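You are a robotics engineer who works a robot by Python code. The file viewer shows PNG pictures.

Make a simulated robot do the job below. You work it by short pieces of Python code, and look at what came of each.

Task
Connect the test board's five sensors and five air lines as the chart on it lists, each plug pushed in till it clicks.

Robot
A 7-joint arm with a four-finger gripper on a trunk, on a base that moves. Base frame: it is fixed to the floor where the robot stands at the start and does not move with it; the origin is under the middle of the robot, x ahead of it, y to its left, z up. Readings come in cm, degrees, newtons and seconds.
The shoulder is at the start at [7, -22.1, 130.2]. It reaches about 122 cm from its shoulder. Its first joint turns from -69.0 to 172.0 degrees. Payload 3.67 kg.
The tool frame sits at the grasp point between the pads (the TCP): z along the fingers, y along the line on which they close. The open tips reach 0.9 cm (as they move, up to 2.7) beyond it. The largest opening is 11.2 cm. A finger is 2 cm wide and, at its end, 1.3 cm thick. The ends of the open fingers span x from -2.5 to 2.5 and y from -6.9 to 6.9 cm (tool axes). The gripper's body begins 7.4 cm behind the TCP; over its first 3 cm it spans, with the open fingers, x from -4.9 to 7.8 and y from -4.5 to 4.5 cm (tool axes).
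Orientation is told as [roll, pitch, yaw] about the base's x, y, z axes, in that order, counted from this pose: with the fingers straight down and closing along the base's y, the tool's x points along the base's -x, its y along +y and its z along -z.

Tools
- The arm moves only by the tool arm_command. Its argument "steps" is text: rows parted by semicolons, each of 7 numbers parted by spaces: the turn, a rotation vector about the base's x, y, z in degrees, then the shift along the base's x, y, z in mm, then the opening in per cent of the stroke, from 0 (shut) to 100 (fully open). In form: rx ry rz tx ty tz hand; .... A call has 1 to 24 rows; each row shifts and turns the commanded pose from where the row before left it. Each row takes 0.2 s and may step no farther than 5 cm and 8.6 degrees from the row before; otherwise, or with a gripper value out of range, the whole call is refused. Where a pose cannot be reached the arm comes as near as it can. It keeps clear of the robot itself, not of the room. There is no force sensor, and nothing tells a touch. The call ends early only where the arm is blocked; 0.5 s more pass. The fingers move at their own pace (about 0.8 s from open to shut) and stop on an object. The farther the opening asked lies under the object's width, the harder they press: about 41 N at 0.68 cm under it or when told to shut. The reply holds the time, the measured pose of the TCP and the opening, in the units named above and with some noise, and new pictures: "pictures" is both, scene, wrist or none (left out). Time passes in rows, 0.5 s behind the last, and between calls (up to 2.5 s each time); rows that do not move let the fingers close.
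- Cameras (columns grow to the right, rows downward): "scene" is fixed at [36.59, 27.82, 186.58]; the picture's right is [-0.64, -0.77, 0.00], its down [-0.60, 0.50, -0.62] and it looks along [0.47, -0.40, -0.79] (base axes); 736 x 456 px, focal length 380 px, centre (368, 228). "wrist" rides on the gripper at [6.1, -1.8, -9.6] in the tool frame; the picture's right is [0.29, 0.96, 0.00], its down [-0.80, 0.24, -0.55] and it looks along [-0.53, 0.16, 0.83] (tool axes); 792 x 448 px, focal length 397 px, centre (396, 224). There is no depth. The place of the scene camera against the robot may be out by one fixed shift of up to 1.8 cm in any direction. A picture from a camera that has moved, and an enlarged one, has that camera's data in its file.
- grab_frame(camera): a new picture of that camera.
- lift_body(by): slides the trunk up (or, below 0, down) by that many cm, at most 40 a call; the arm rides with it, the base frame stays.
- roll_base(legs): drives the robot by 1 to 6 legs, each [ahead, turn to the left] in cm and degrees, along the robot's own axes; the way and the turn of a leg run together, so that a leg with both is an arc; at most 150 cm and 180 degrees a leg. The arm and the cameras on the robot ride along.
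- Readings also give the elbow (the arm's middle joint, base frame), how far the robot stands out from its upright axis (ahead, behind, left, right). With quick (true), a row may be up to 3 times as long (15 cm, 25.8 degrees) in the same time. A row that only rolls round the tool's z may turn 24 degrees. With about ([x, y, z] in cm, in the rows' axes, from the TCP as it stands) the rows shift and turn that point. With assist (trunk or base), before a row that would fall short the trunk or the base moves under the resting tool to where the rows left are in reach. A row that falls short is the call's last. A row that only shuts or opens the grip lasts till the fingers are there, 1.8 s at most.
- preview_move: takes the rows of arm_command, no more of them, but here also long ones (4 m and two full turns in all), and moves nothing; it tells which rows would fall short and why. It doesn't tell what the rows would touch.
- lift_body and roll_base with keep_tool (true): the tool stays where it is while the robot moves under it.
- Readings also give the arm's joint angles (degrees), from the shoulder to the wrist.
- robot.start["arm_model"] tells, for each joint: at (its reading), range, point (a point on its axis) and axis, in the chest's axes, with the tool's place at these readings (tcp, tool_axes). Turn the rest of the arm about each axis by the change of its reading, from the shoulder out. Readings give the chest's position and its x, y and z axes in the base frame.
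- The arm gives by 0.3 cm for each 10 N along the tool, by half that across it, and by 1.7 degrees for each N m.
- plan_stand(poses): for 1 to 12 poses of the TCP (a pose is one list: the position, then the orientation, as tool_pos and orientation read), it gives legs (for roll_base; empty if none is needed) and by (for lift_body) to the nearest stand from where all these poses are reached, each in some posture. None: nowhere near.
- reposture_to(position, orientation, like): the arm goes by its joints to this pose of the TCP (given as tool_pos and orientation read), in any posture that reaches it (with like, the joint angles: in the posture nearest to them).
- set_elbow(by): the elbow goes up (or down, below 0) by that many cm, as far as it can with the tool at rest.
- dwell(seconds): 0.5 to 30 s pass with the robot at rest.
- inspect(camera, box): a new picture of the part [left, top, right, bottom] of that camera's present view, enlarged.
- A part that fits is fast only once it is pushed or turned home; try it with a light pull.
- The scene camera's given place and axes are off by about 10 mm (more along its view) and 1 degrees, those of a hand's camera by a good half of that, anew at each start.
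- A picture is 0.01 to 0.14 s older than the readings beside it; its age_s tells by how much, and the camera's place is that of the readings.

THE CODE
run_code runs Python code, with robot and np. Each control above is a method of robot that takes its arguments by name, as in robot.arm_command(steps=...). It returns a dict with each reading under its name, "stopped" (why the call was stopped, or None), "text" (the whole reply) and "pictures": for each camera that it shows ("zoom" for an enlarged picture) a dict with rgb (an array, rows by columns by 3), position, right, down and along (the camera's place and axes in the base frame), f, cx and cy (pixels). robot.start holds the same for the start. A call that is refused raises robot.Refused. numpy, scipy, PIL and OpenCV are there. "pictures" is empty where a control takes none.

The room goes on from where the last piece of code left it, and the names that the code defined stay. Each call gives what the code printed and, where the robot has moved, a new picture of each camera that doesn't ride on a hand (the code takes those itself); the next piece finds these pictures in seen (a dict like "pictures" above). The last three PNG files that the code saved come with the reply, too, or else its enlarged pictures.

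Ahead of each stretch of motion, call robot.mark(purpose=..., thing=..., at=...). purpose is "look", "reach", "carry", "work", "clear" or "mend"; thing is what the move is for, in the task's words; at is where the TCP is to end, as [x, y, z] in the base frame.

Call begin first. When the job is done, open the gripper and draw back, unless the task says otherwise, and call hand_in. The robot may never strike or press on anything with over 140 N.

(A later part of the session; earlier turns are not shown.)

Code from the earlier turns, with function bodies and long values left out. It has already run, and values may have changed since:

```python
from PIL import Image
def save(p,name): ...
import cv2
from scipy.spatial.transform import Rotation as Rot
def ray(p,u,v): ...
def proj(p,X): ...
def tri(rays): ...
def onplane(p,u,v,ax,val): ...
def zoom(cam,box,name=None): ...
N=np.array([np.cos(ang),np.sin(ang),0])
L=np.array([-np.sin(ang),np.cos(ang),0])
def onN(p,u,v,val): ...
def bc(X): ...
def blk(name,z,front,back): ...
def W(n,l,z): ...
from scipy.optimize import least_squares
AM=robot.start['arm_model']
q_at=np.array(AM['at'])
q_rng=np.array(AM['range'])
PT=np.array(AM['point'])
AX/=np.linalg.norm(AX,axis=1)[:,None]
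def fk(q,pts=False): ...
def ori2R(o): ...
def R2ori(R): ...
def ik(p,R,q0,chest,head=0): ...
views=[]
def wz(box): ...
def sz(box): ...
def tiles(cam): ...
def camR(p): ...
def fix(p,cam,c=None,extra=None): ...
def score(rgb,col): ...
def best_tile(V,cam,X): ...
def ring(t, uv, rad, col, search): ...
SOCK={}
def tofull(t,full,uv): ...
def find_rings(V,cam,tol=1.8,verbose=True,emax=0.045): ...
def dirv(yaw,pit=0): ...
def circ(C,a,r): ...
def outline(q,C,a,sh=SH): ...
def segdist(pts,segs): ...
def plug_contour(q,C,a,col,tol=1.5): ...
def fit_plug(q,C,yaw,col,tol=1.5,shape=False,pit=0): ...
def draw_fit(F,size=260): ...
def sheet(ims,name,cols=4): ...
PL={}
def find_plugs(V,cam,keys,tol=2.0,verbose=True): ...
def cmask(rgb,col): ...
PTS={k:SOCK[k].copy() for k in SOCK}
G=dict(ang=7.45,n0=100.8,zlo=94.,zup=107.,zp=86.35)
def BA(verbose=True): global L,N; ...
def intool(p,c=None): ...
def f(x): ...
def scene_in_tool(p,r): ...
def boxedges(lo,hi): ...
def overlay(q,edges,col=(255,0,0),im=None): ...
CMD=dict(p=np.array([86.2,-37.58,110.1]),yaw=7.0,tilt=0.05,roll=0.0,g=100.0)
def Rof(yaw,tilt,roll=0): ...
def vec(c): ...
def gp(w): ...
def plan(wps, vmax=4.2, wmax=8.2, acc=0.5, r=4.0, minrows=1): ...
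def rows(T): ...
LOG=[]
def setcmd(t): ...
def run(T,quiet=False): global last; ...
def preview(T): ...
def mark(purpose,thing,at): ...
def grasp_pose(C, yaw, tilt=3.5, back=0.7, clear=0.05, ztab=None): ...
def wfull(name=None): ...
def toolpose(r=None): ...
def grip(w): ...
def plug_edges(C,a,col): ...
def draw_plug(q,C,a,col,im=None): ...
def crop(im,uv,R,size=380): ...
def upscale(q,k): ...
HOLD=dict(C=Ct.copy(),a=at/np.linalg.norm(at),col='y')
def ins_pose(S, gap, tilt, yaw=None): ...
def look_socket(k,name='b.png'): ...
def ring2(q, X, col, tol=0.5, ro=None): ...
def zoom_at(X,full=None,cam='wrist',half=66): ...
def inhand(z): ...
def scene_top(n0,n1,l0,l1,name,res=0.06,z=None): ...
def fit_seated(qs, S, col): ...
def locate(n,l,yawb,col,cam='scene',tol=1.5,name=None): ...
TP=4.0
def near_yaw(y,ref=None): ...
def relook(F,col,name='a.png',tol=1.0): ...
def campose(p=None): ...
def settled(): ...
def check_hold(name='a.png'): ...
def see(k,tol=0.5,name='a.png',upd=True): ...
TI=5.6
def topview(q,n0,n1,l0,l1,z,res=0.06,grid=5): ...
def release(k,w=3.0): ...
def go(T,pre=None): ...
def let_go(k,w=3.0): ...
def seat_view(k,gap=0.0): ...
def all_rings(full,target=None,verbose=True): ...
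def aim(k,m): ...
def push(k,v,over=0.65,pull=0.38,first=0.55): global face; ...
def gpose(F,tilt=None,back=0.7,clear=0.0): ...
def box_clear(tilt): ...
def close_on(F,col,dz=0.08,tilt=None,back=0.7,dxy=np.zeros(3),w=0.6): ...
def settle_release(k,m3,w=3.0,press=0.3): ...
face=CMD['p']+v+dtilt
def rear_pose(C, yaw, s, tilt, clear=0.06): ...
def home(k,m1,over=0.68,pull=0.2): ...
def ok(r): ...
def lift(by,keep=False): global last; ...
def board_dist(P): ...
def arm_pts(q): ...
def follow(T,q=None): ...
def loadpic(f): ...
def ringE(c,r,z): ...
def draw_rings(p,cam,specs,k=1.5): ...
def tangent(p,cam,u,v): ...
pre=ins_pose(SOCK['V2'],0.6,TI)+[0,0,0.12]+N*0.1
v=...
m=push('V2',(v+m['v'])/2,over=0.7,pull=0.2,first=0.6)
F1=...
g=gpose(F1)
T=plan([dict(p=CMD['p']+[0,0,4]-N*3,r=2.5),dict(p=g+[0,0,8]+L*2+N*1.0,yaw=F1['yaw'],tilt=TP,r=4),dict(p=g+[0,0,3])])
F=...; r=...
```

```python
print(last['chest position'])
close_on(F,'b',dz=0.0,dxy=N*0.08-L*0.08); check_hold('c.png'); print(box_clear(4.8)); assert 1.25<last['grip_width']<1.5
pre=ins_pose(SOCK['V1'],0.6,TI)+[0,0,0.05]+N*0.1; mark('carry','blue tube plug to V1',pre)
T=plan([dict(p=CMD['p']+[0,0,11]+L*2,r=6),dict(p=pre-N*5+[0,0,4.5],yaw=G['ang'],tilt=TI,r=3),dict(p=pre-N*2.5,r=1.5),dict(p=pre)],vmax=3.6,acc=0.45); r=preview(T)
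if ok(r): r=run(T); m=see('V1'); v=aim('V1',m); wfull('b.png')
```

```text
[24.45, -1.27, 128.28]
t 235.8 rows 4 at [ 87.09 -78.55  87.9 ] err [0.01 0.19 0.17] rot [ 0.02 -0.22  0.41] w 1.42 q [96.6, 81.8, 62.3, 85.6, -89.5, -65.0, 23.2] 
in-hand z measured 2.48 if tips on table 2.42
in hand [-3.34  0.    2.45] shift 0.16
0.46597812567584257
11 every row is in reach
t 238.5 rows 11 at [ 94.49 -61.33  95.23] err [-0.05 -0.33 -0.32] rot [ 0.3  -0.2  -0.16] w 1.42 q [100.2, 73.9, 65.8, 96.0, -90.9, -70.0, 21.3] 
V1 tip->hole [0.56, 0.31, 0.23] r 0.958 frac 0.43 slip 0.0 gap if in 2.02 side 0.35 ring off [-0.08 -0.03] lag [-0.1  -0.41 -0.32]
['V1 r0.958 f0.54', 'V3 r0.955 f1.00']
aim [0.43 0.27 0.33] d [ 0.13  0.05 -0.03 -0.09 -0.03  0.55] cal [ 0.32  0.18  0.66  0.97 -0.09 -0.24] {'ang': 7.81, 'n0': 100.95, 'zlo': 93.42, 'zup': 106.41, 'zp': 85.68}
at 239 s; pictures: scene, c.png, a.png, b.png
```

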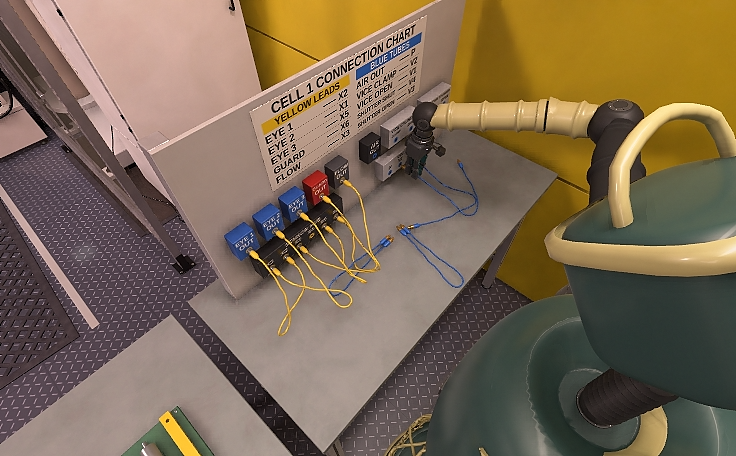

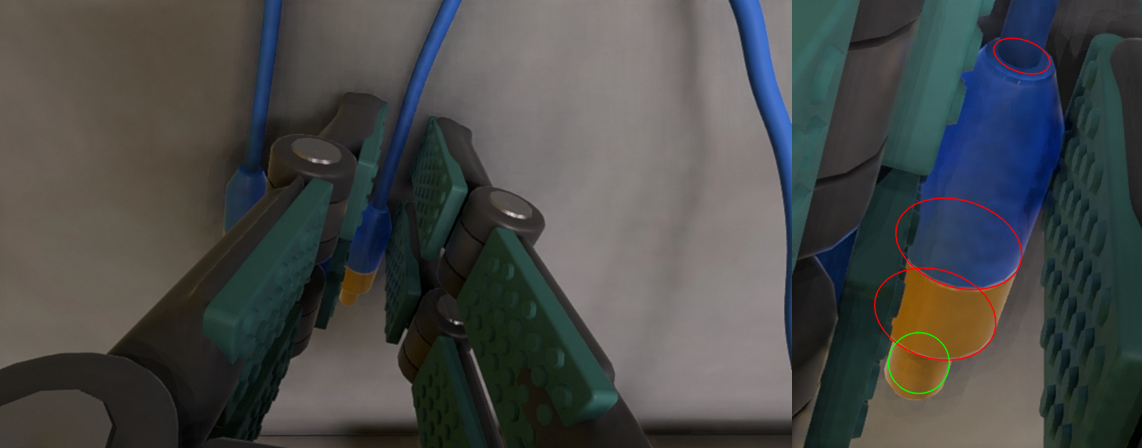

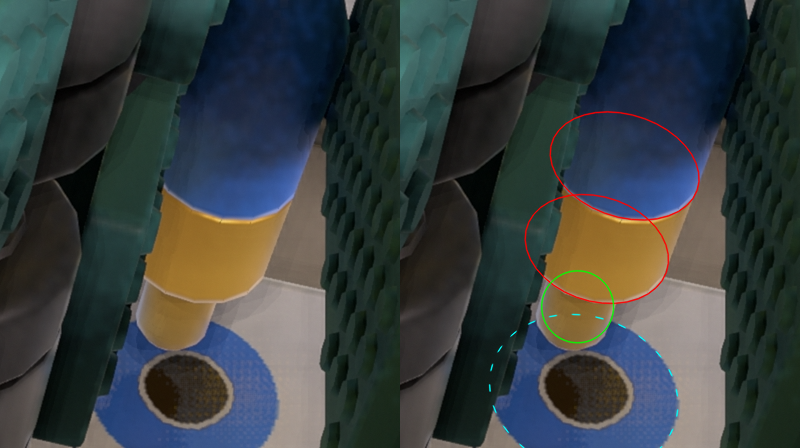

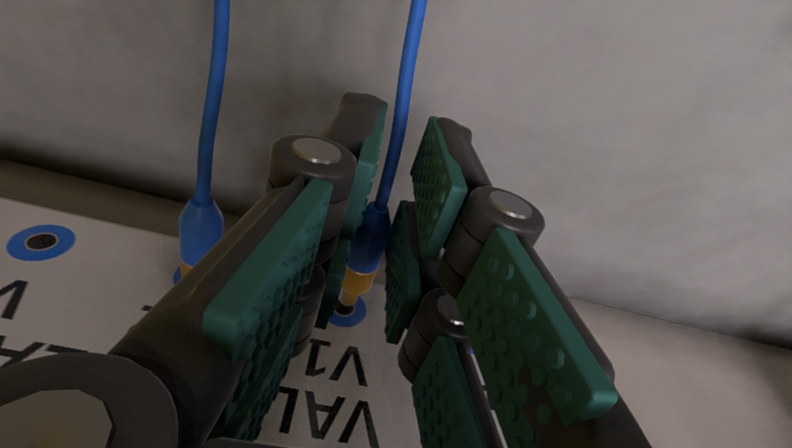

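```python
views.pop(); print(last['text'])
m=see('V1'); v=aim('V1',m); BA()
```

```text
clock: 238.5
tool_pos: [102.02, -47.78, 95.23]
orientation: [0.3, -5.8, 7.7]
grip_width: 1.42
joint angles: [100.2, 73.9, 65.8, 96.0, -90.9, -70.0, 21.3]
elbow: [57.18, -66.38, 129.43]
joints allow a turn about the tool's z of: [150.0, -190.0]
trunk travel left (down, up): [-73.0, 11.0]
robot x, y, heading: [23.97, 1.54, 6.9]
stands out: [75.5, 28.0, 30.0, 80.1]
chest position: [24.12, 0.8, 128.1]
chest axes: [[0.9926, 0.1211, -0.0002], [-0.1211, 0.9926, 0.0068], [0.001, -0.0067, 1.0]]
V1 tip->hole [0.42, -0.12, 0.02] r 0.956 frac 0.49 slip -0.01 gap if in 1.62 side -0.12 ring off [-0.    0.01] lag [ 0.04  0.1  -0.06]
['V1 r0.957 f0.49', 'V2 r1.065 f0.19 (no)', 'V3 r0.944 f1.00']
aim [ 0.45 -0.09 -0.  ] d [ 0.01 -0.   -0.01  0.02  0.01 -0.02] cal [ 0.34  0.17  0.63  0.93 -0.07 -0.26] {'ang': 7.89, 'n0': 100.91, 'zlo': 93.45, 'zup': 106.44, 'zp': 85.71}
scene -1 rms 0.06 {} 
wrist 0 rms 0.09 {} [-0.01 -0.01 -0.   -0.02  0.03 -0.  ]
wrist 1 rms 0.09 {} [ 0.06  0.03 -0.01  0.05 -0.08 -0.01]
wrist 2 rms 0.09 {} [-0.05  0.   -0.01 -0.    0.07  0.03]
wrist 3 rms 0.08 {} [-0.    0.   -0.01 -0.    0.01 -0.  ]
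wrist 4 rms 0.05 {} [ 0.04  0.03  0.07  0.01 -0.04  0.01]
wrist 5 rms 0.08 {} [-0.05 -0.03  0.05  0.03  0.01  0.02]
wrist 6 rms 0.09 {} [-0.12 -0.07 -0.03  0.02  0.05 -0.01]
wrist 7 rms 0.1 {} [ 0.05  0.04 -0.   -0.05 -0.03  0.02]
wrist 8 rms 0.03 {} [ 0.03 -0.05  0.03 -0.01 -0.02 -0.04]
wrist 9 rms 0.05 {} [ 0.04  0.07  0.04  0.   -0.04  0.02]
wrist 10 rms 0.09 {} [-0.01  0.03  0.02 -0.02 -0.01  0.03]
wrist 11 rms 0.05 {} [ 0.02 -0.06 -0.   -0.02 -0.01 -0.02]
wrist 12 rms 0.08 {} [-0.01  0.03 -0.02  0.02  0.05  0.  ]
wrist 13 rms 0.06 {} [-0.01 -0.   -0.05 -0.02  0.01 -0.01]
wrist 14 rms 0.03 {} [-0.02 -0.02 -0.04 -0.01  0.03 -0.01]
wrist 15 rms 0.06 {} [ 0.01 -0.   -0.01  0.02  0.01 -0.02]
wrist [ 0.34  0.17  0.63  0.93 -0.07 -0.26] [0.04 0.06 0.08 0.05 0.04 0.04]
scene [-0.15  0.05  0.95  0.23 -0.18  0.36] [0.2  0.19 0.14 0.08 0.09 0.06]
{'ang': 7.89, 'n0': 100.91, 'zlo': 93.45, 'zup': 106.44, 'zp': 85.71} [0.04 0.04 0.1  0.1  0.1 ]
at 239 s; pictures: a.png
```

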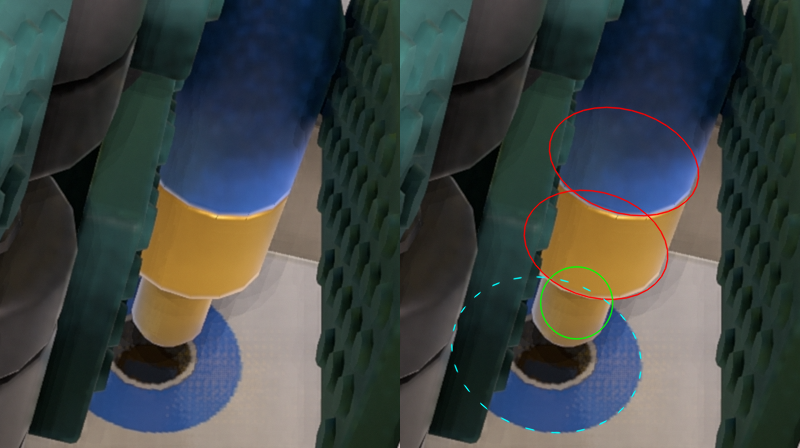

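```python
m=push('V1',(v+m['v'])/2+[0,0,0.04],over=0.7,pull=0.2,first=0.6)
for r_,c in LOG:
    A=np.array(r_['chest axes']); 
    if abs(A[1][2])>0.002 or abs(A[0][2])>0.002: print(r_['clock'],bc(np.array(r_['tool_pos'])).round(0),bc(np.array(r_['elbow'])).round(0),r_['chest position'],A[2],r_['robot x, y, heading'])
scene_top(56,106,-104,-30,'b.png',res=0.07)
```

```text
t 240.1 rows 4 at [ 95.56 -60.93  95.36] err [-0.02  0.17 -0.23] rot [ 0.3  -0.1   0.04] w 1.42 q [98.9, 72.9, 67.1, 94.1, -90.2, -70.1, 20.0] 
V1 tip->hole [-0.54, 0.02, 0.09] r 0.958 frac 0.43 slip 0.03 gap if in 0.77 side 0.03 ring off [-0.09 -0.09] lag [-0.05 -0.03 -0.27]
t 241.5 rows 5 at [ 96.39 -60.95  95.38] err [-0.5   0.15 -0.21] rot [0.3  0.7  0.34] w 1.42 q [98.9, 71.6, 66.9, 92.3, -89.0, -70.6, 19.1] 
V1 tip->hole [-1.19, 0.02, 0.22] r 0.959 frac 0.43 slip -0.01 gap if in 0.28 side 0.05 ring off [-0.04 -0.04] lag [-0.65  0.01 -0.25]
NOT HOME
119.2 [ 94. -95.  91.] [ 52. -71. 129.] [24.41, -1.52, 118.45] [ 0.   -0.03  1.  ] [23.97, 1.53, 6.9]
121.5 [ 94. -94.  88.] [ 53. -70. 127.] [24.27, -0.43, 118.38] [ 0.   -0.02  1.  ] [23.97, 1.54, 6.9]
126.1 [ 91. -72. 139.] [ 45. -65. 147.] [24.06, 1.01, 118.23] [ 0. -0.  1.] [23.97, 1.54, 6.9]
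233.6 [ 87. -78.  91.] [ 39. -75. 128.] [24.45, -1.27, 128.28] [ 0.   -0.02  1.  ] [23.97, 1.53, 6.9]
235.8 [ 87. -79.  88.] [ 41. -75. 128.] [24.01, 0.53, 128.06] [ 0.   -0.01  1.  ] [23.97, 1.54, 6.9]
238.5 [ 94. -61.  95.] [ 48. -74. 129.] [24.12, 0.8, 128.1] [ 0.   -0.01  1.  ] [23.97, 1.54, 6.9]
at 242 s; pictures: scene, a.png, b.png
```

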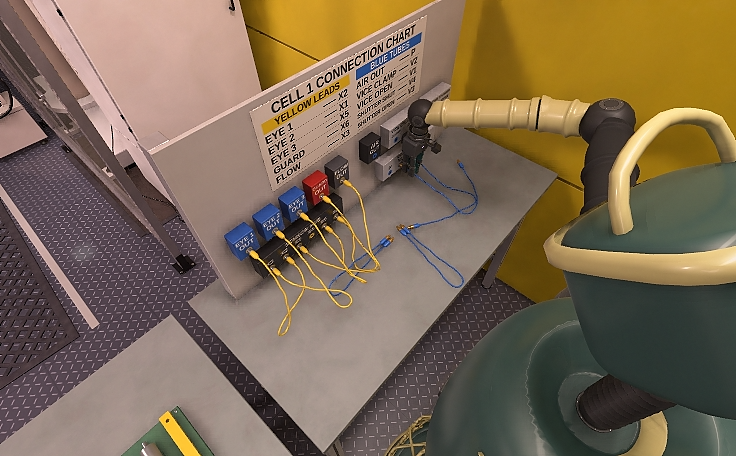

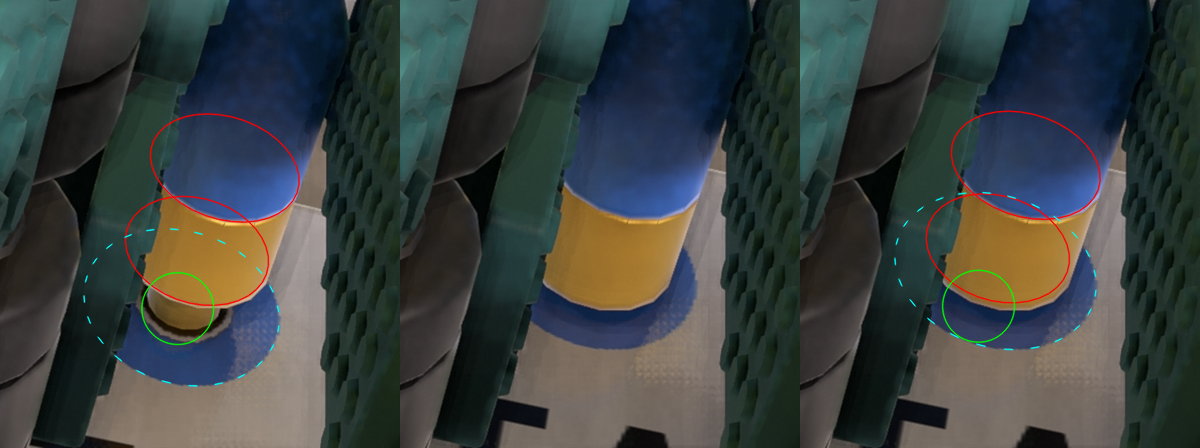

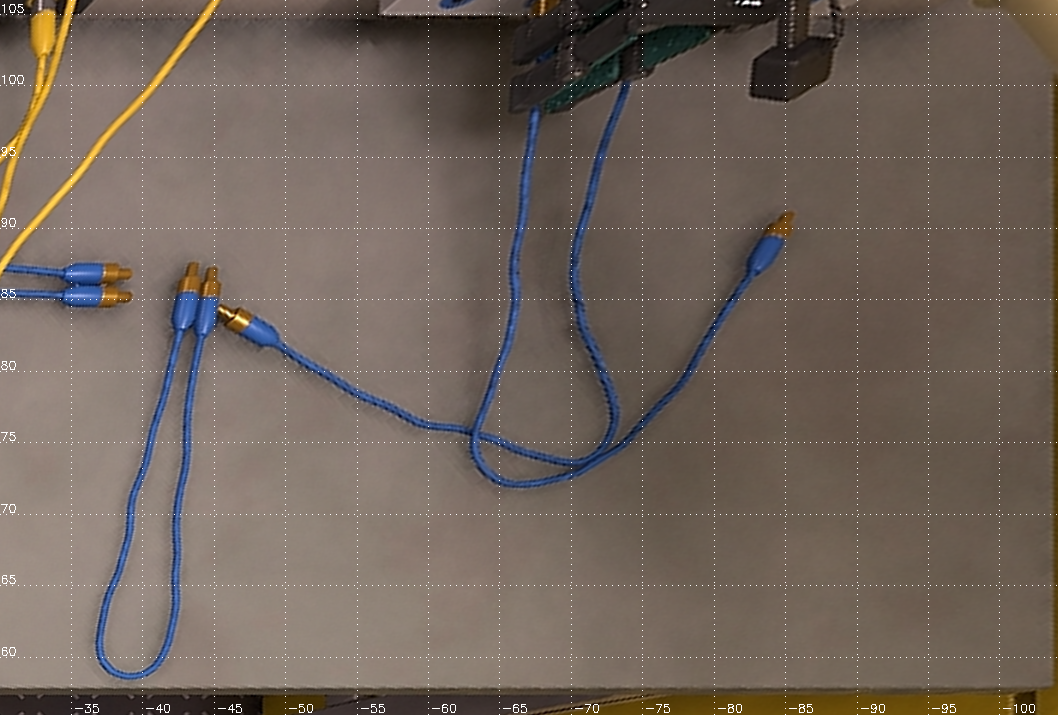

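```python
face=face+[0,0,0.25]
run(plan([dict(p=face+N*1.95)],vmax=0.3,acc=1)); m2=see('V1',name='a.png'); check_hold_img=wz([290,190,420,320]); Image.fromarray(draw_plug(intool(check_hold_img),HOLD['C']+HOLD['a']*m2['sh'],HOLD['a'],'b')).save('b.png'); print(last['chest position'])
```

```text
t 242.4 rows 2 at [ 96.4  -61.1   95.46] err [-0.54  0.   -0.38] rot [0.4  1.   0.35] w 1.42 q [98.9, 71.5, 66.9, 92.1, -88.8, -70.8, 18.8] 
V1 tip->hole [-1.24, 0.01, 0.14] r 0.957 frac 0.43 slip -0.03 gap if in 0.14 side 0.04 ring off [-0.04 -0.05] lag [-0.6   0.02 -0.44]
[23.8, 1.4, 128.0]
at 242 s; pictures: scene, a.png, b.png
```

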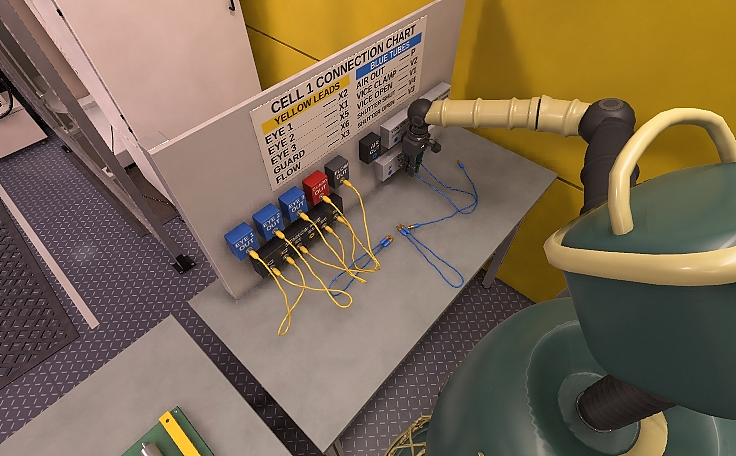

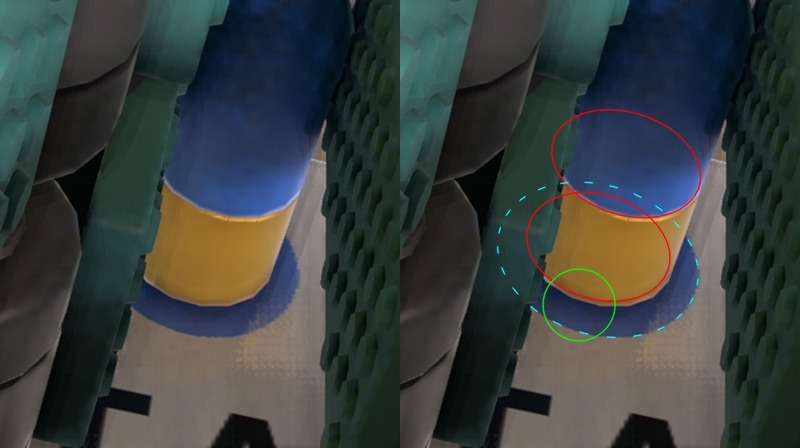

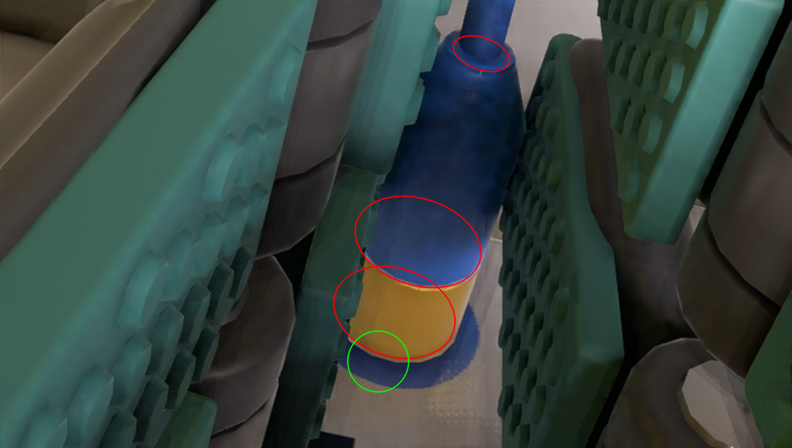

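```python
face=face+[0,0,0.15]
run(plan([dict(p=face+N*2.05)],vmax=0.3,acc=1)); m2=see('V1',name=None)
run(plan([dict(p=face+N*(1.2-m2['sh']-0.1)-[0,0,0.2])],vmax=0.55,acc=1)); m3=see('V1',name=None)
Image.fromarray(np.hstack([m2['img'],m3['img'][:,:400]])).save('a.png')
F1=locate(83.4,-47.0,60,'b',tol=0.8)
```

```text
t 243.2 rows 2 at [ 96.26 -60.98  95.63] err [-0.77  0.12 -0.36] rot [0.4  1.1  0.34] w 1.42 q [99.1, 71.4, 66.8, 92.0, -88.6, -71.0, 18.7] 
V1 tip->hole [-1.24, 0.01, -0.01] r 0.951 frac 0.43 slip -0.08 gap if in -0.01 side 0.01 ring off [ 0.03 -0.04] lag [-0.59  0.09 -0.47]
t 244.0 rows 3 at [ 96.4  -60.96  95.53] err [ 0.22  0.14 -0.26] rot [ 0.1  -0.2   0.12] w 1.42 q [99.3, 72.2, 66.7, 93.1, -89.8, -69.9, 19.7] 
V1 tip->hole [-1.26, -0.01, 0.01] r 0.957 frac 0.42 slip -0.08 gap if in -0.02 side -0.0 ring off [ 0.01 -0.03] lag [ 0.2   0.1  -0.33]
scene C [ 83.24 -47.05] dir 59.1 R 0.658 err 0.009
at 244 s; pictures: scene, a.png
```

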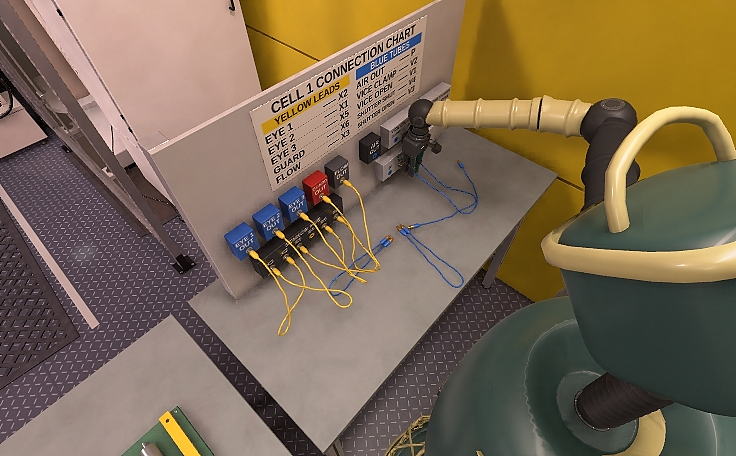

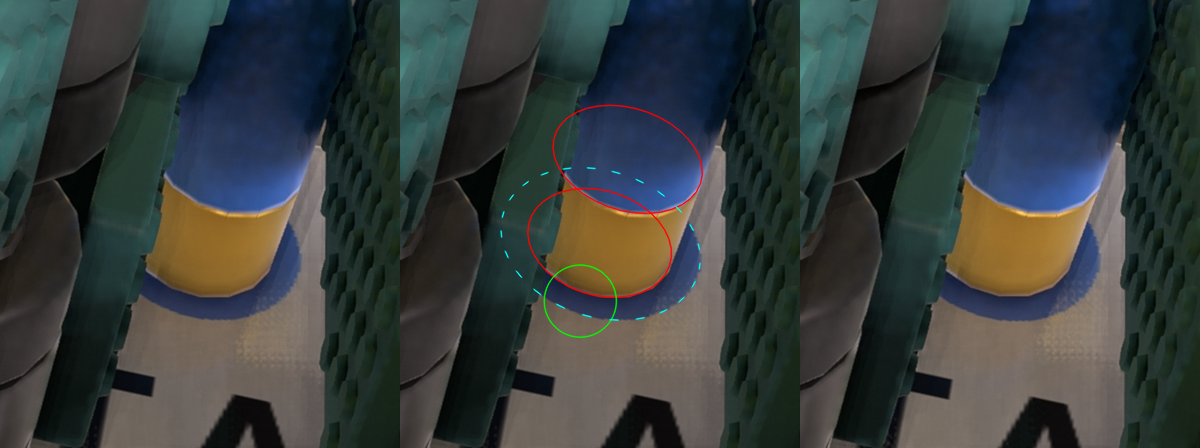

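```python
q=scene_top(56,104,-104,-20,'a.png',res=0.08)
p=robot.grab_frame(camera='scene')['pictures']['scene']; save(p,'b.png'); wfull('c.png');
```

```text
at 244 s; pictures: a.png, b.png, c.png
```

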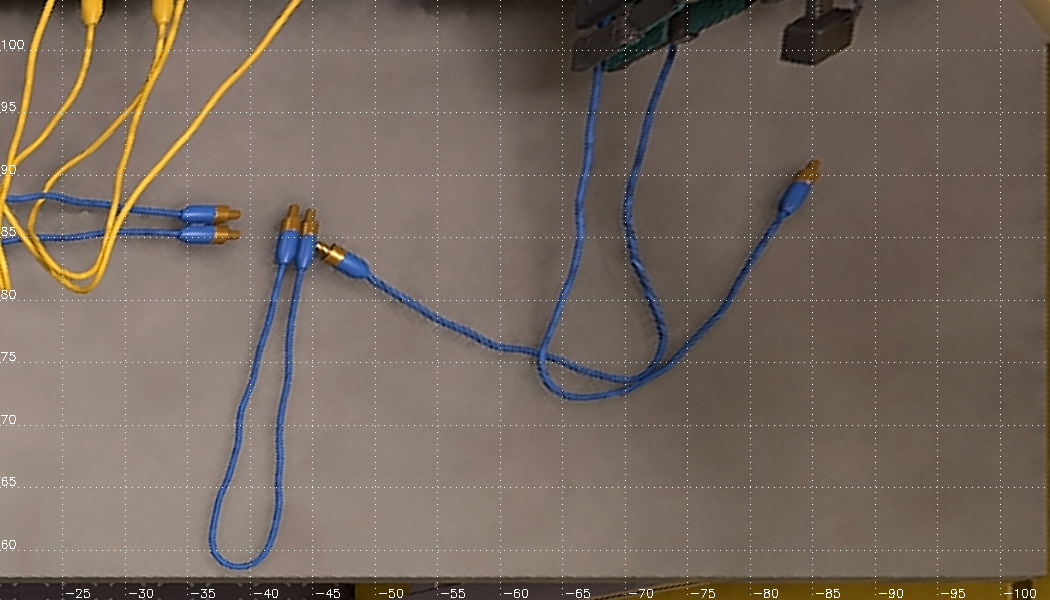

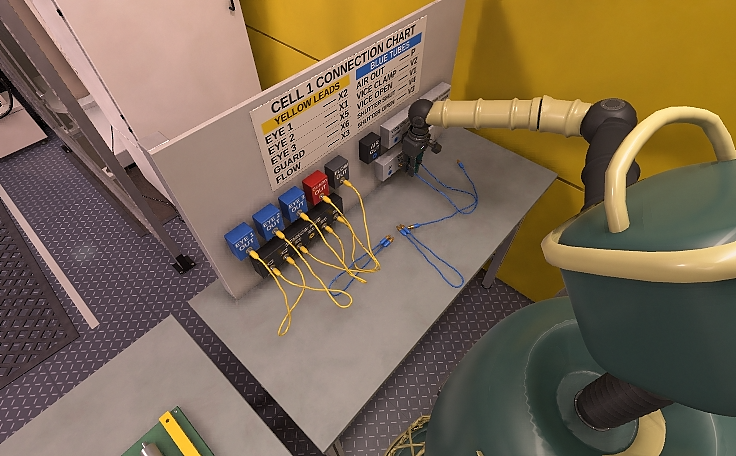

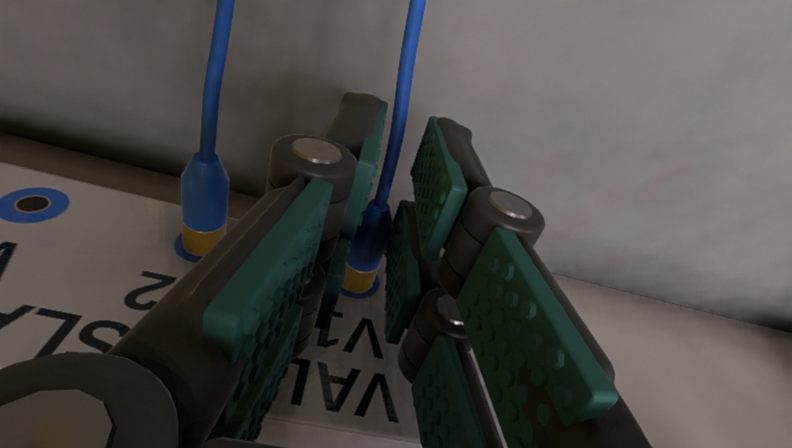

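```python
for r,c in LOG[-70:]:
    if 'chest axes' not in r: continue
    z=np.array(r['chest axes'][2]); x,y,h=r['robot x, y, heading']; Rz=Rot.from_euler('z',-h,degrees=True).as_matrix()
    ctr=np.array([x,y,0]); 
    print(r['clock'],'lean',np.degrees(Rz@z)[:2].round(2),'tcp',(Rz@(np.array(r['tool_pos'])-ctr)).round(0),'el',(Rz@(np.array(r['elbow'])-ctr)).round(0),'q',np.round(r['joint angles']).astype(int).tolist(),'cz',r['chest position'][2])
print(q_rng, PT, AX, q_at, AM['tcp'])
```

```text
, 108, -73, -53, 135] cz 117.99
89.0 lean [ 0.02 -0.05] tcp [ 65. -39.  90.] el [ 40. -52. 145.] q [134, 37, 18, 114, -80, -62, 155] cz 118.29
90.5 lean [ 0.01 -0.03] tcp [ 65. -38.  89.] el [ 42. -51. 144.] q [131, 36, 19, 114, -80, -61, 157] cz 118.34
92.1 lean [-0.   -0.03] tcp [ 69. -44.  89.] el [ 39. -55. 143.] q [133, 40, 16, 111, -88, -58, 137] cz 118.05
92.6 lean [-0.   -0.02] tcp [ 69. -45.  89.] el [ 39. -55. 143.] q [133, 40, 16, 111, -88, -58, 137] cz 118.04
94.4 lean [ 0.01 -0.03] tcp [ 68. -34.  90.] el [ 38. -58. 141.] q [131, 45, 26, 113, -74, -54, 123] cz 118.26
95.9 lean [-0.01 -0.  ] tcp [ 68. -34.  88.] el [ 39. -57. 140.] q [129, 45, 26, 112, -76, -52, 123] cz 118.29
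98.8 lean [ 0.01 -0.02] tcp [ 71. -21. 109.] el [ 38. -54. 145.] q [134, 41, 46, 108, -64, -68, 50] cz 118.1
99.8 lean [-0.01 -0.02] tcp [ 72. -21. 108.] el [ 39. -54. 145.] q [134, 40, 46, 107, -64, -68, 49] cz 118.1
100.9 lean [-0.08 -0.01] tcp [ 73. -21. 108.] el [ 40. -53. 145.] q [133, 39, 46, 105, -63, -69, 48] cz 118.22
101.7 lean [ 0.05 -0.03] tcp [ 73. -21. 108.] el [ 39. -54. 145.] q [133, 40, 46, 106, -64, -68, 49] cz 118.27
102.4 lean [ 0.02 -0.04] tcp [ 73. -21. 108.] el [ 39. -54. 145.] q [133, 40, 46, 106, -64, -69, 49] cz 118.17
105.6 lean [ 0.02 -0.01] tcp [66.  1. 90.] el [ 52. -38. 139.] q [117, 20, 51, 112, -75, -53, 37] cz 118.13
107.4 lean [ 0.01 -0.01] tcp [66.  1. 88.] el [ 53. -37. 137.] q [115, 20, 50, 111, -77, -52, 37] cz 118.21
111.3 lean [ 0.01 -0.04] tcp [ 72. -30. 108.] el [ 34. -59. 143.] q [136, 48, 42, 108, -66, -71, 43] cz 118.12
112.3 lean [-0.01 -0.02] tcp [ 73. -29. 109.] el [ 35. -58. 143.] q [136, 47, 42, 106, -66, -71, 42] cz 118.14
113.4 lean [-0.09 -0.04] tcp [ 73. -29. 108.] el [ 36. -58. 144.] q [135, 46, 42, 104, -65, -71, 41] cz 118.11
114.3 lean [ 0.05 -0.04] tcp [ 73. -30. 108.] el [ 35. -58. 143.] q [136, 47, 43, 106, -66, -71, 42] cz 118.04
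115.0 lean [ 0.03 -0.03] tcp [ 73. -29. 108.] el [ 35. -59. 143.] q [136, 47, 43, 106, -66, -71, 42] cz 118.15
119.2 lean [ 0.01 -1.47] tcp [ 72. -92.  91.] el [ 29. -68. 129.] q [122, 64, 27, 56, -64, -69, 71] cz 118.45
121.5 lean [ 0.01 -0.89] tcp [ 72. -91.  88.] el [ 31. -68. 127.] q [118, 63, 27, 54, -61, -67, 70] cz 118.38
126.1 lean [ 0.03 -0.2 ] tcp [ 69. -69. 139.] el [ 23. -63. 147.] q [158, 54, 31, 68, -64, -104, 73] cz 118.23
146.5 lean [ 0.01 -0.02] tcp [ 51. -29. 143.] el [ 18. -63. 149.] q [163, 55, 60, 112, -52, -102, 65] cz 118.22
151.0 lean [ 0.02 -0.02] tcp [71. -5. 96.] el [ 50. -43. 140.] q [120, 26, 51, 109, -75, -58, 70] cz 118.42
152.2 lean [-0.01 -0.02] tcp [72. -5. 96.] el [ 50. -42. 140.] q [120, 26, 51, 107, -75, -58, 68] cz 118.28
153.2 lean [-0.07 -0.04] tcp [72. -5. 96.] el [ 50. -42. 139.] q [119, 26, 52, 106, -74, -59, 67] cz 118.11
154.0 lean [ 0.03 -0.03] tcp [72. -5. 96.] el [ 50. -42. 140.] q [120, 26, 51, 107, -75, -58, 68] cz 118.06
154.6 lean [ 0.01 -0.02] tcp [72. -5. 95.] el [ 50. -42. 140.] q [120, 26, 51, 107, -75, -58, 69] cz 118.06
156.5 lean [-0.   -0.01] tcp [62.  7. 91.] el [ 53. -31. 141.] q [119, 13, 51, 113, -76, -53, 101] cz 118.16
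157.8 lean [ 0.   -0.01] tcp [62.  7. 88.] el [ 54. -30. 139.] q [117, 12, 50, 112, -79, -51, 102] cz 118.27
159.9 lean [ 0.01 -0.02] tcp [71.  0. 95.] el [ 51. -38. 140.] q [119, 21, 53, 107, -74, -58, 72] cz 118.05
161.1 lean [-0.01 -0.01] tcp [72.  0. 95.] el [ 52. -38. 140.] q [119, 21, 53, 105, -73, -58, 71] cz 118.07
162.0 lean [-0.05 -0.01] tcp [72.  0. 96.] el [ 52. -38. 140.] q [119, 21, 53, 104, -72, -58, 69] cz 118.03
162.8 lean [ 0.05 -0.01] tcp [72.  0. 95.] el [ 52. -38. 140.] q [119, 21, 53, 105, -73, -58, 70] cz 118.07
163.7 lean [ 0.   -0.02] tcp [72.  0. 96.] el [ 51. -38. 140.] q [119, 21, 53, 105, -74, -58, 71] cz 118.11
165.9 lean [ 0.02 -0.01] tcp [64. 11. 90.] el [ 55. -31. 136.] q [113, 13, 57, 108, -77, -57, 49] cz 118.14
167.5 lean [ 0.   -0.02] tcp [64. 10. 88.] el [ 56. -30. 135.] q [111, 13, 56, 107, -78, -56, 49] cz 118.14
170.2 lean [ 0.01 -0.03] tcp [ 71.  -4. 108.] el [ 46. -44. 145.] q [127, 28, 57, 106, -64, -69, 63] cz 118.21
171.3 lean [-0.02 -0.02] tcp [ 72.  -4. 109.] el [ 47. -43. 145.] q [127, 27, 57, 104, -63, -69, 62] cz 118.25
172.4 lean [-0.07 -0.03] tcp [ 73.  -4. 109.] el [ 47. -43. 145.] q [126, 26, 57, 102, -62, -70, 60] cz 118.08
173.1 lean [ 0.01 -0.02] tcp [ 73.  -4. 109.] el [ 47. -43. 145.] q [126, 27, 57, 103, -63, -70, 61] cz 118.15
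173.9 lean [ 0.01 -0.02] tcp [ 73.  -4. 109.] el [ 47. -43. 145.] q [126, 27, 57, 103, -64, -69, 62] cz 118.16
181.3 lean [-0.01 -0.02] tcp [ 42. -31.  91.] el [ 49. -19. 159.] q [130, -4, -14, 142, -51, 15, 161] cz 128.15
183.0 lean [ 0.   -0.01] tcp [ 42. -31.  88.] el [ 51. -19. 156.] q [126, -4, -14, 141, -42, 16, 153] cz 128.27
187.3 lean [ 0.01 -0.02] tcp [ 71.   4. 109.] el [ 49. -30. 158.] q [128, 11, 44, 102, -56, -52, 64] cz 128.28
188.4 lean [-0.01 -0.01] tcp [ 72.   4. 109.] el [ 50. -30. 157.] q [127, 11, 44, 101, -55, -52, 62] cz 128.27
189.3 lean [-0.05 -0.02] tcp [ 73.   4. 108.] el [ 50. -30. 157.] q [127, 11, 44, 100, -55, -53, 61] cz 128.3
190.0 lean [ 0.04 -0.01] tcp [ 73.   4. 108.] el [ 50. -29. 157.] q [127, 11, 44, 100, -55, -52, 62] cz 128.27
190.7 lean [ 0.02 -0.01] tcp [ 73.   4. 109.] el [ 50. -29. 157.] q [127, 11, 44, 100, -55, -52, 62] cz 128.27
194.4 lean [ 0.01 -0.01] tcp [ 62.  20. 122.] el [ 52. -31. 153.] q [120, 13, 73, 102, -58, -65, -22] cz 128.18
197.4 lean [ 0.   -0.01] tcp [ 83.  25. 117.] el [ 53.  -5. 146.] q [113, -16, 62, 59, -82, -95, -109] cz 128.11
198.9 lean [ 0.03 -0.02] tcp [ 92.  24. 117.] el [ 53.   2. 131.] q [94, -23, 90, 30, -129, -110, -127] cz 128.26
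201.8 lean [ 0.01 -0.01] tcp [65. 19. 91.] el [ 58. -28. 121.] q [83, 10, 81, 93, -94, -81, -99] cz 128.18
203.5 lean [-0.01 -0.01] tcp [65. 18. 88.] el [ 58. -28. 120.] q [81, 10, 80, 92, -96, -80, -99] cz 128.38
208.1 lean [ 0.01 -0.01] tcp [ 48.  13. 143.] el [ 49. -36. 155.] q [122, 19, 101, 109, -55, -96, 30] cz 128.17
220.0 lean [ 0.02 -0.05] tcp [ 52. -54. 143.] el [ 12. -74. 133.] q [129, 86, 95, 114, -79, -110, 29] cz 128.28
227.0 lean [ 0.02 -0.11] tcp [ 72. -64.  96.] el [ 23. -72. 129.] q [100, 76, 66, 91, -89, -70, 14] cz 128.03
228.3 lean [ 0.01 -0.05] tcp [ 73. -64.  95.] el [ 25. -71. 130.] q [100, 74, 66, 89, -88, -70, 13] cz 127.97
229.6 lean [-0.06 -0.04] tcp [ 74. -64.  95.] el [ 26. -71. 129.] q [96, 73, 70, 87, -88, -71, 12] cz 128.45
230.3 lean [ 0.03 -0.09] tcp [ 74. -64.  95.] el [ 25. -71. 129.] q [96, 74, 69, 88, -89, -70, 13] cz 128.43
231.0 lean [ 0.02 -0.04] tcp [ 73. -63.  95.] el [ 25. -71. 129.] q [97, 74, 69, 88, -89, -70, 13] cz 128.33
233.6 lean [ 0.01 -1.22] tcp [ 64. -76.  91.] el [ 16. -73. 128.] q [99, 83, 64, 90, -92, -70, 26] cz 128.28
235.8 lean [-0.   -0.42] tcp [ 64. -76.  88.] el [ 18. -73. 128.] q [97, 82, 62, 86, -90, -65, 23] cz 128.06
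238.5 lean [ 0.01 -0.39] tcp [ 72. -58.  95.] el [ 25. -71. 129.] q [100, 74, 66, 96, -91, -70, 21] cz 128.1
240.1 lean [ 0.   -0.05] tcp [ 73. -58.  95.] el [ 26. -71. 129.] q [99, 73, 67, 94, -90, -70, 20] cz 127.91
241.5 lean [-0.05 -0.03] tcp [ 74. -58.  95.] el [ 27. -71. 129.] q [99, 72, 67, 92, -89, -71, 19] cz 128.0
242.4 lean [-0.06 -0.03] tcp [ 73. -58.  95.] el [ 27. -70. 130.] q [99, 72, 67, 92, -89, -71, 19] cz 128.0
243.2 lean [-0.05 -0.03] tcp [ 73. -58.  96.] el [ 27. -70. 130.] q [99, 71, 67, 92, -89, -71, 19] cz 128.0
244.0 lean [ 0.03 -0.05] tcp [ 73. -58.  96.] el [ 26. -70. 130.] q [99, 72, 67, 93, -90, -70, 20] cz 127.98
[[ -66.  170.]
 [ -23.  147.]
 [-147.  147.]
 [   2.  144.]
 [-164.  164.]
 [-115.  115.]
 [-172.  172.]] [[  6.98 -13.57   0.01]
 [  6.98 -22.1    0.02]
 [ 13.16 -21.69  14.33]
 [ 30.47 -22.64  46.55]
 [ 40.75 -30.75  37.73]
 [ 56.95 -46.19  13.97]
 [ 56.96 -46.2    8.47]] [[ 0.   -1.    0.  ]
 [ 0.92 -0.   -0.4 ]
 [ 0.4   0.03  0.92]
 [ 0.47  0.85 -0.23]
 [ 0.5  -0.47 -0.73]
 [-0.69 -0.72 -0.  ]
 [ 0.   -0.   -1.  ]] [156.63  -1.5  -31.73 118.94  19.59 -43.2  -43.7 ] [56.98, -46.21, -8.18]
at 244 s; pictures: none, as the robot has not moved
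```

```python
q_=np.array(last['joint angles']); p_,R_,pts_=fk(q_,True); A_=np.array(last['chest axes']).T; c_=np.array(last['chest position'])
P_=pts_@A_.T+c_
for i,x in enumerate(P_): print(i,bc(x))
z=sz([400,70,660,230]); qq=fix(z,'scene'); im=z['rgb'].copy(); print(im.shape)
def sph(q,X,r,im,col):
    d=X-q['position']; D=np.linalg.norm(d); d/=D; u=np.cross(d,[0,0,1]); u/=np.linalg.norm(u); v=np.cross(d,u)
    a=np.linspace(0,2*np.pi,60); rr=r*D/np.sqrt(D*D-r*r); uv=proj(q,X+rr*(np.cos(a)[:,None]*u+np.sin(a)[:,None]*v))
    cv2.polylines(im,[np.round(uv*16).astype(np.int32)],True,col,1,cv2.LINE_AA,4)
el,wr,sh=P_[3],P_[5],P_[1]
im=cv2.resize(im,None,fx=1.6,fy=1.6,interpolation=cv2.INTER_CUBIC); q2=dict(qq); q2.update(f=qq['f']*1.6,cx=qq['cx']*1.6,cy=qq['cy']*1.6)
sph(q2,el,6,im,(255,0,0)); sph(q2,wr,4,im,(255,0,0))
for t in (0.25,0.5,0.75): sph(q2,el+(wr-el)*t,4.5,im,(0,255,0))
for t in (0.25,0.5): sph(q2,el+(sh-el)*t,5.5,im,(0,255,255))
Image.fromarray(im).save('a.png')
```

```text
0 [ 30.82 -15.63 127.97]
1 [ 30.7  -24.16 127.97]
2 [ 35.17 -39.08 128.73]
3 [ 49.03 -72.93 129.61]
4 [ 64.3  -71.48 125.88]
5 [ 94.14 -61.1  117.67]
6 [ 94.7  -61.09 112.2 ]
(456, 736, 3)
at 244 s; pictures: a.png
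```

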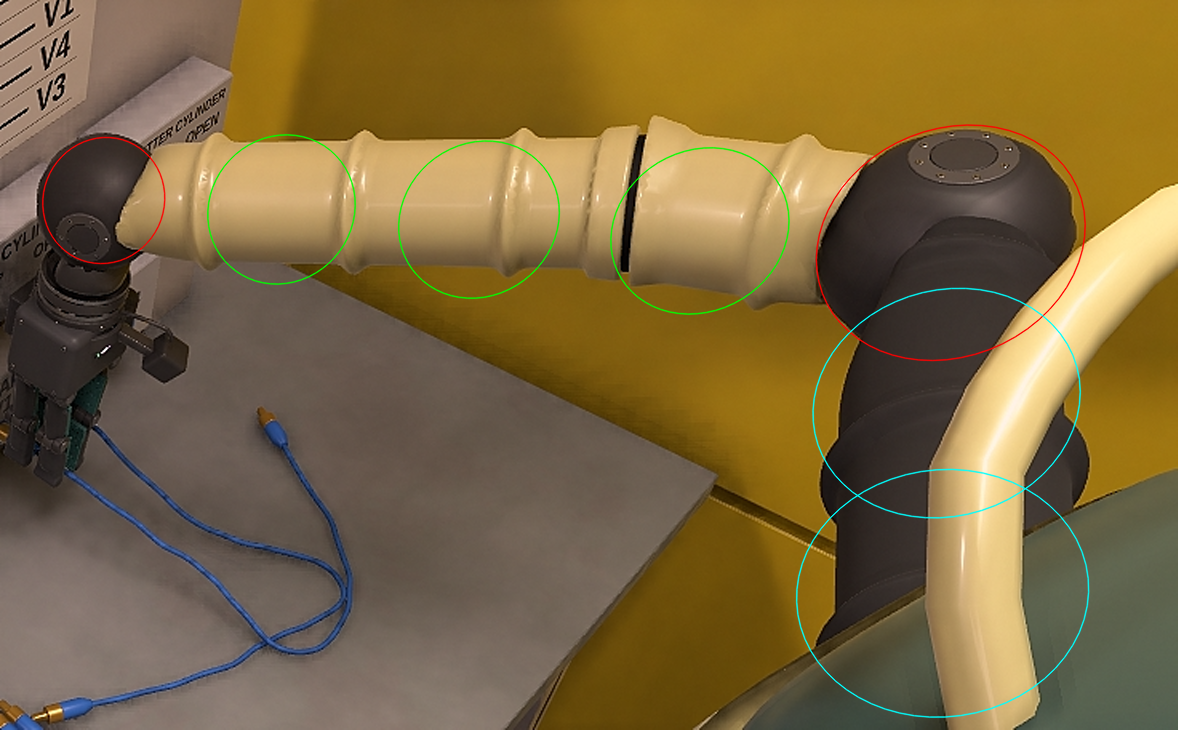

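```python
def box_d(B,lo,hi): return np.linalg.norm(np.maximum(0,np.maximum(lo-B,B-hi)),axis=-1)
BLO=np.array([104.5,-91,85]); BHI=np.array([106.1,9.4,140.5])
def links(q,ctr,hb,cz):
    # board coordinates; hb heading relative to the board normal
    p,R,P=fk(q,True); Rz=Rot.from_euler('z',hb,degrees=True).as_matrix(); c=np.r_[ctr,cz]
    return P@Rz.T+c, Rz@p+c, Rz@R
def caps(P,p,R):
    out=[]
    for a,b,r in ((P[1],P[2],5.5),(P[2],P[3],5.5),(P[3],P[3],6.0),(P[3],P[4],5.2),(P[4],P[5],4.2),(P[5],P[6],4.2)):
        out.append((np.linspace(a,b,14),r))
    return out
def clear_board(P,p,R): return np.array([box_d(X,BLO,BHI).min()-r for X,r in caps(P,p,R)])
def solve_b(pb,yawb,tilt,ctr,hb,cz,q0,roll=0,wc=0.2):
    Rt=Rof(yawb,tilt,roll)
    def f(q):
        P,p,R=links(q,ctr,hb,cz)
        return np.r_[(p-pb)*5,Rot.from_matrix(R@Rt.T).as_rotvec()*57*5,wc*np.maximum(0,12-clear_board(P,p,R)),0.002*(q-q0)]
    s=least_squares(f,np.clip(q0,q_rng[:,0]+1.1,q_rng[:,1]-1.1),bounds=(q_rng[:,0]+1,q_rng[:,1]-1)); P,p,R=links(s.x,ctr,hb,cz)
    return s.x,np.linalg.norm(s.fun[:6])/5,clear_board(P,p,R),P
def pinch_pose(Xn,Xl,yawb,tilt,clear=0.06):
    R=Rof(yawb,tilt); return np.array([Xn,Xl,85.0+clear])-R@np.array([2.5,0,2.68])
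for ctr,hb in (((34,-57),72),((34,-50),50),((34,-40),45),((34,-30),50),((34,-30),70),((34,-40),30),((34,-45),20),((35.5,-45),35)):
    for tilt in (25,35,45):
        pb=pinch_pose(111.8,-62.5,180,tilt); best=None
        for q0 in ([110,70,0,70,0,40,60],[110,50,0,70,0,40,-60],[110,60,0,70,170,-40,0]):
            q,e,c,P=solve_b(pb,180,tilt,np.array(ctr,float),hb,139,np.array(q0,float))
            if e<0.3 and (best is None or c.min()>best[2].min()): best=(q,e,c,P)
        if best: print(ctr,hb,tilt,'sh',best[3][1][:2].round(0),'el',best[3][3].round(0),'clr',best[2].round(1),'q',best[0].round(0))
        else: print(ctr,hb,tilt,'none')
```

```text
(34, -57) 72 25 sh [ 57. -57.] el [106. -67. 155.] clr [27.8  7.6  8.   0.9  2.6  7.4] q [164.  68. -64. 100. 163.  38.   9.]
(34, -57) 72 35 sh [ 57. -57.] el [108. -52. 151.] clr [27.2  4.   4.5  1.3  5.  10.5] q [ 126.   60.  -47.   93. -163.   52.  -17.]
(34, -57) 72 45 sh [ 57. -57.] el [108. -51. 147.] clr [26.8  0.5  0.8  0.2  6.5 13.4] q [ 116.   61.  -41.   85. -163.   66.  -17.]
(34, -50) 50 25 sh [ 55. -59.] el [105. -67. 154.] clr [29.4  7.6  7.6 -0.1  1.7  7.4] q [ 127.   54.  -23.   98.  -15.  -40. -171.]
(34, -50) 50 35 sh [ 55. -59.] el [105. -68. 151.] clr [29.1  4.5  4.4 -0.3  3.3 10.5] q [ 122.   57.  -17.   90.  -16.  -54. -171.]
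(34, -50) 50 45 sh [ 55. -59.] el [106. -69. 147.] clr [28.8  0.8  0.5 -1.4  4.9 13.4] q [ 116.   59.  -10.   82.  -16.  -68. -171.]
(34, -40) 45 25 sh [ 55. -51.] el [105. -50. 153.] clr [29.9  6.3  6.2 -0.5  1.8  7.4] q [ 116.   41.  -32.   95. -163.   42.  -22.]
(34, -40) 45 35 sh [ 55. -51.] el [104. -64. 150.] clr [30.2  4.5  4.  -1.7  2.1 10.5] q [121.  57. -19.  87. 163.  56.   3.]
(34, -40) 45 45 sh [ 55. -51.] el [104. -64. 147.] clr [29.8  0.6  0.1 -2.8  3.7 13.4] q [114.  58. -11.  79. 163.  70.   3.]
(34, -30) 50 25 sh [ 55. -39.] el [106. -45. 151.] clr [28.9  4.8  4.7 -0.4  2.4  7.4] q [ 119.   52.  -43.   91. -163.   43.  -31.]
(34, -30) 50 35 sh [ 55. -39.] el [103. -57. 150.] clr [29.7  4.   3.5 -2.4  1.5 10.5] q [132.  66. -36.  84. 163.  57.  -6.]
(34, -30) 50 45 sh [ 55. -39.] el [104. -57. 146.] clr [29.3 -0.  -0.5 -3.5  3.3 13.4] q [121.  67. -26.  76. 163.  71.  -6.]
(34, -30) 70 25 sh [ 57. -31.] el [107. -42. 150.] clr [27.3  3.6  3.7 -0.   3.1  7.4] q [ 151.   72.  -82.   89. -163.   44.  -37.]
(34, -30) 70 35 sh [ 57. -31.] el [106. -47. 149.] clr [27.5  2.3  2.1 -1.   3.6 10.5] q [169.  75. -91.  82.  -2. -56. 158.]
(34, -30) 70 45 sh [ 57. -31.] el [106. -48. 145.] clr [27.3 -1.2 -1.6 -2.4  4.9 13.4] q [169.  79. -89.  74.  -7. -69. 162.]
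(34, -40) 30 25 sh [ 51. -56.] el [100. -66. 152.] clr [33.7  7.1  6.6 -3.5 -1.3  7.4] q [115.  40.  -7.  90. 163.  45.   7.]
(34, -40) 30 35 sh [ 51. -56.] el [101. -67. 149.] clr [33.3  3.7  3.2 -4.   0.3 10.5] q [110.  41.  -2.  83. 163.  59.   7.]
(34, -40) 30 45 sh [ 51. -56.] el [ 87. -86. 117.] clr [37.8 11.7 11.2 -2.  -4.2 13.4] q [ 30.  61. 139.  74.  93. 114.  37.]
(34, -45) 20 25 sh [ 48. -63.] el [ 85. -94. 117.] clr [40.7 14.7 14.2  1.9 -4.2  7.4] q [ 44.  55. 122.  86.  84.  99.  45.]
(34, -45) 20 35 sh [ 48. -63.] el [ 84. -89. 112.] clr [40.8 14.8 14.3  1.2 -4.2 10.5] q [ 38.  47. 137.  78.  80. 114.  42.]
(34, -45) 20 45 sh [ 48. -63.] el [ 88. -88. 116.] clr [39.5 10.9 10.4 -2.6 -4.2 13.4] q [ 49.  48. 119.  69.  94. 114.  40.]
(35.5, -45) 35 25 sh [ 54. -59.] el [103. -67. 154.] clr [30.9  7.5  7.1 -1.2  0.7  7.4] q [ 117.   41.  -10.   95.  -15.  -41. -171.]
(35.5, -45) 35 35 sh [ 54. -59.] el [104. -68. 150.] clr [30.5  4.3  3.8 -1.5  2.4 10.5] q [ 113.   44.   -5.   88.  -16.  -56. -171.]
(35.5, -45) 35 45 sh [ 54. -59.] el [105. -69. 146.] clr [30.2  0.3 -0.2 -2.8  3.9 13.4] q [ 107.   45.    1.   80.  -16.  -70. -171.]
at 244 s; pictures: none, as the robot has not moved
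```

```python
for k,v in list(globals().items()):
    if isinstance(v,dict) and 'rgb' in v and 'along' in v:
        print(k,v['rgb'].shape,bc(np.array(v['position'])).round(0),bc(np.array(v['along'])).round(2),round(v['f']))
import os; print(sorted(os.listdir('.')))
p=robot.grab_frame(camera='scene')['pictures']['scene']
Image.fromarray(cv2.resize(p['rgb'],None,fx=2,fy=2,interpolation=cv2.INTER_CUBIC)).save('a.png')
```

```text
p (456, 736, 3) [ 40.  23. 187.] [ 0.42 -0.46 -0.79] 380
w0 (448, 792, 3) [ 44. -55. 132.] [ 0.55  0.08 -0.83] 397
zw1 (448, 792, 3) [ 44. -55. 132.] [ 0.55  0.08 -0.83] 1311
zw2 (448, 792, 3) [ 44. -55. 132.] [ 0.55  0.08 -0.83] 1000
zw3 (448, 792, 3) [ 44. -55. 132.] [ 0.55  0.08 -0.83] 890
z (456, 736, 3) [ 40.  23. 187.] [ 0.42 -0.46 -0.79] 1076
zs1 (456, 736, 3) [ 40.  23. 187.] [ 0.42 -0.46 -0.79] 1576
zs2 (456, 736, 3) [ 40.  23. 187.] [ 0.42 -0.46 -0.79] 1824
zs3 (456, 736, 3) [ 40.  23. 187.] [ 0.42 -0.46 -0.79] 1733
S0 (456, 736, 3) [ 40.  23. 187.] [ 0.42 -0.46 -0.79] 380
zg (456, 736, 3) [ 40.  23. 187.] [ 0.42 -0.46 -0.79] 1651
zp (456, 736, 3) [ 40.  23. 187.] [ 0.42 -0.46 -0.79] 2311
fa (448, 792, 3) [ 74. -51. 120.] [ 0.54  0.15 -0.83] 848
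fb (448, 792, 3) [ 74. -51. 120.] [ 0.54  0.15 -0.83] 774
fc (448, 792, 3) [ 74. -51. 120.] [ 0.54  0.15 -0.83] 848
fd (448, 792, 3) [ 94. -57. 104.] [-0.05 -0.6  -0.8 ] 1272
fe (448, 792, 3) [ 94. -57. 104.] [-0.05 -0.6  -0.8 ] 1272
zhold (448, 792, 3) [ 94. -57.  97.] [-0.04 -0.6  -0.8 ] 1369
full (448, 792, 3) [ 88. -33.  97.] [-0.03 -0.82 -0.58] 397
z2 (448, 792, 3) [ 87. -25. 104.] [ 0.61  0.16 -0.78] 1369
zz (448, 792, 3) [ 88. -37.  99.] [ 0.1  -0.58 -0.81] 1430
zz2 (456, 736, 3) [ 40.  23. 187.] [ 0.42 -0.46 -0.79] 2251
gq (456, 736, 3) [ 53.  39. -95.] [-0.41 -0.41  0.82] 2251
qw (448, 792, 3) [ 89. -66. 147.] [ 0.29 -0.52 -0.8 ] 397
z5 (448, 792, 3) [119.  28. 125.] [-0.27 -0.66 -0.7 ] 2225
q5 (448, 792, 3) [ 88. -15. 104.] [ 0.6   0.16 -0.79] 2373
qs (456, 736, 3) [ 41.  22. 186.] [ 0.42 -0.46 -0.78] 380
q3 (456, 736, 3) [ 41.  22. 186.] [ 0.42 -0.46 -0.78] 6081
q5s (456, 736, 3) [ 41.  22. 186.] [ 0.42 -0.46 -0.78] 6081
qw3 (448, 792, 3) [ 90. -14. 104.] [ 0.6   0.15 -0.79] 1618
zs (456, 736, 3) [ 40.  23. 187.] [ 0.42 -0.46 -0.79] 1036
w_ (448, 792, 3) [ 88. -66. 148.] [ 0.3  -0.53 -0.79] 397
zs2_ (456, 736, 3) [ 40.  23. 187.] [ 0.42 -0.46 -0.79] 1926
qi (448, 792, 3) [ 5. -2. -9.] [-0.49  0.22  0.84] 397
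qf (448, 792, 3) [110.  28. 126.] [-0.27 -0.56 -0.79] 397
zb (448, 792, 3) [110.  28. 126.] [-0.28 -0.56 -0.78] 2225
zc_ (448, 792, 3) [110.  28. 126.] [-0.28 -0.56 -0.78] 1272
q2 (456, 736, 3) [ 41.  22. 186.] [ 0.42 -0.46 -0.78] 1721
p689 (448, 792, 3) [ 89.   9. 130.] [-0.27  0.65 -0.7 ] 397
p655 (448, 792, 3) [ 67. -27. 100.] [-0.13 -0.57 -0.81] 397
check_hold_img (448, 792, 3) [ 90. -63. 104.] [ 0.6   0.17 -0.79] 1369
qq (456, 736, 3) [ 41.  22. 186.] [ 0.42 -0.46 -0.78] 1076
['.link', '.mark', '.new', '.shown', 'a.png', 'b.png', 'c.png', 'now.json', 'pics', 'printed.txt', 'w0.png']
at 244 s; pictures: a.png
```

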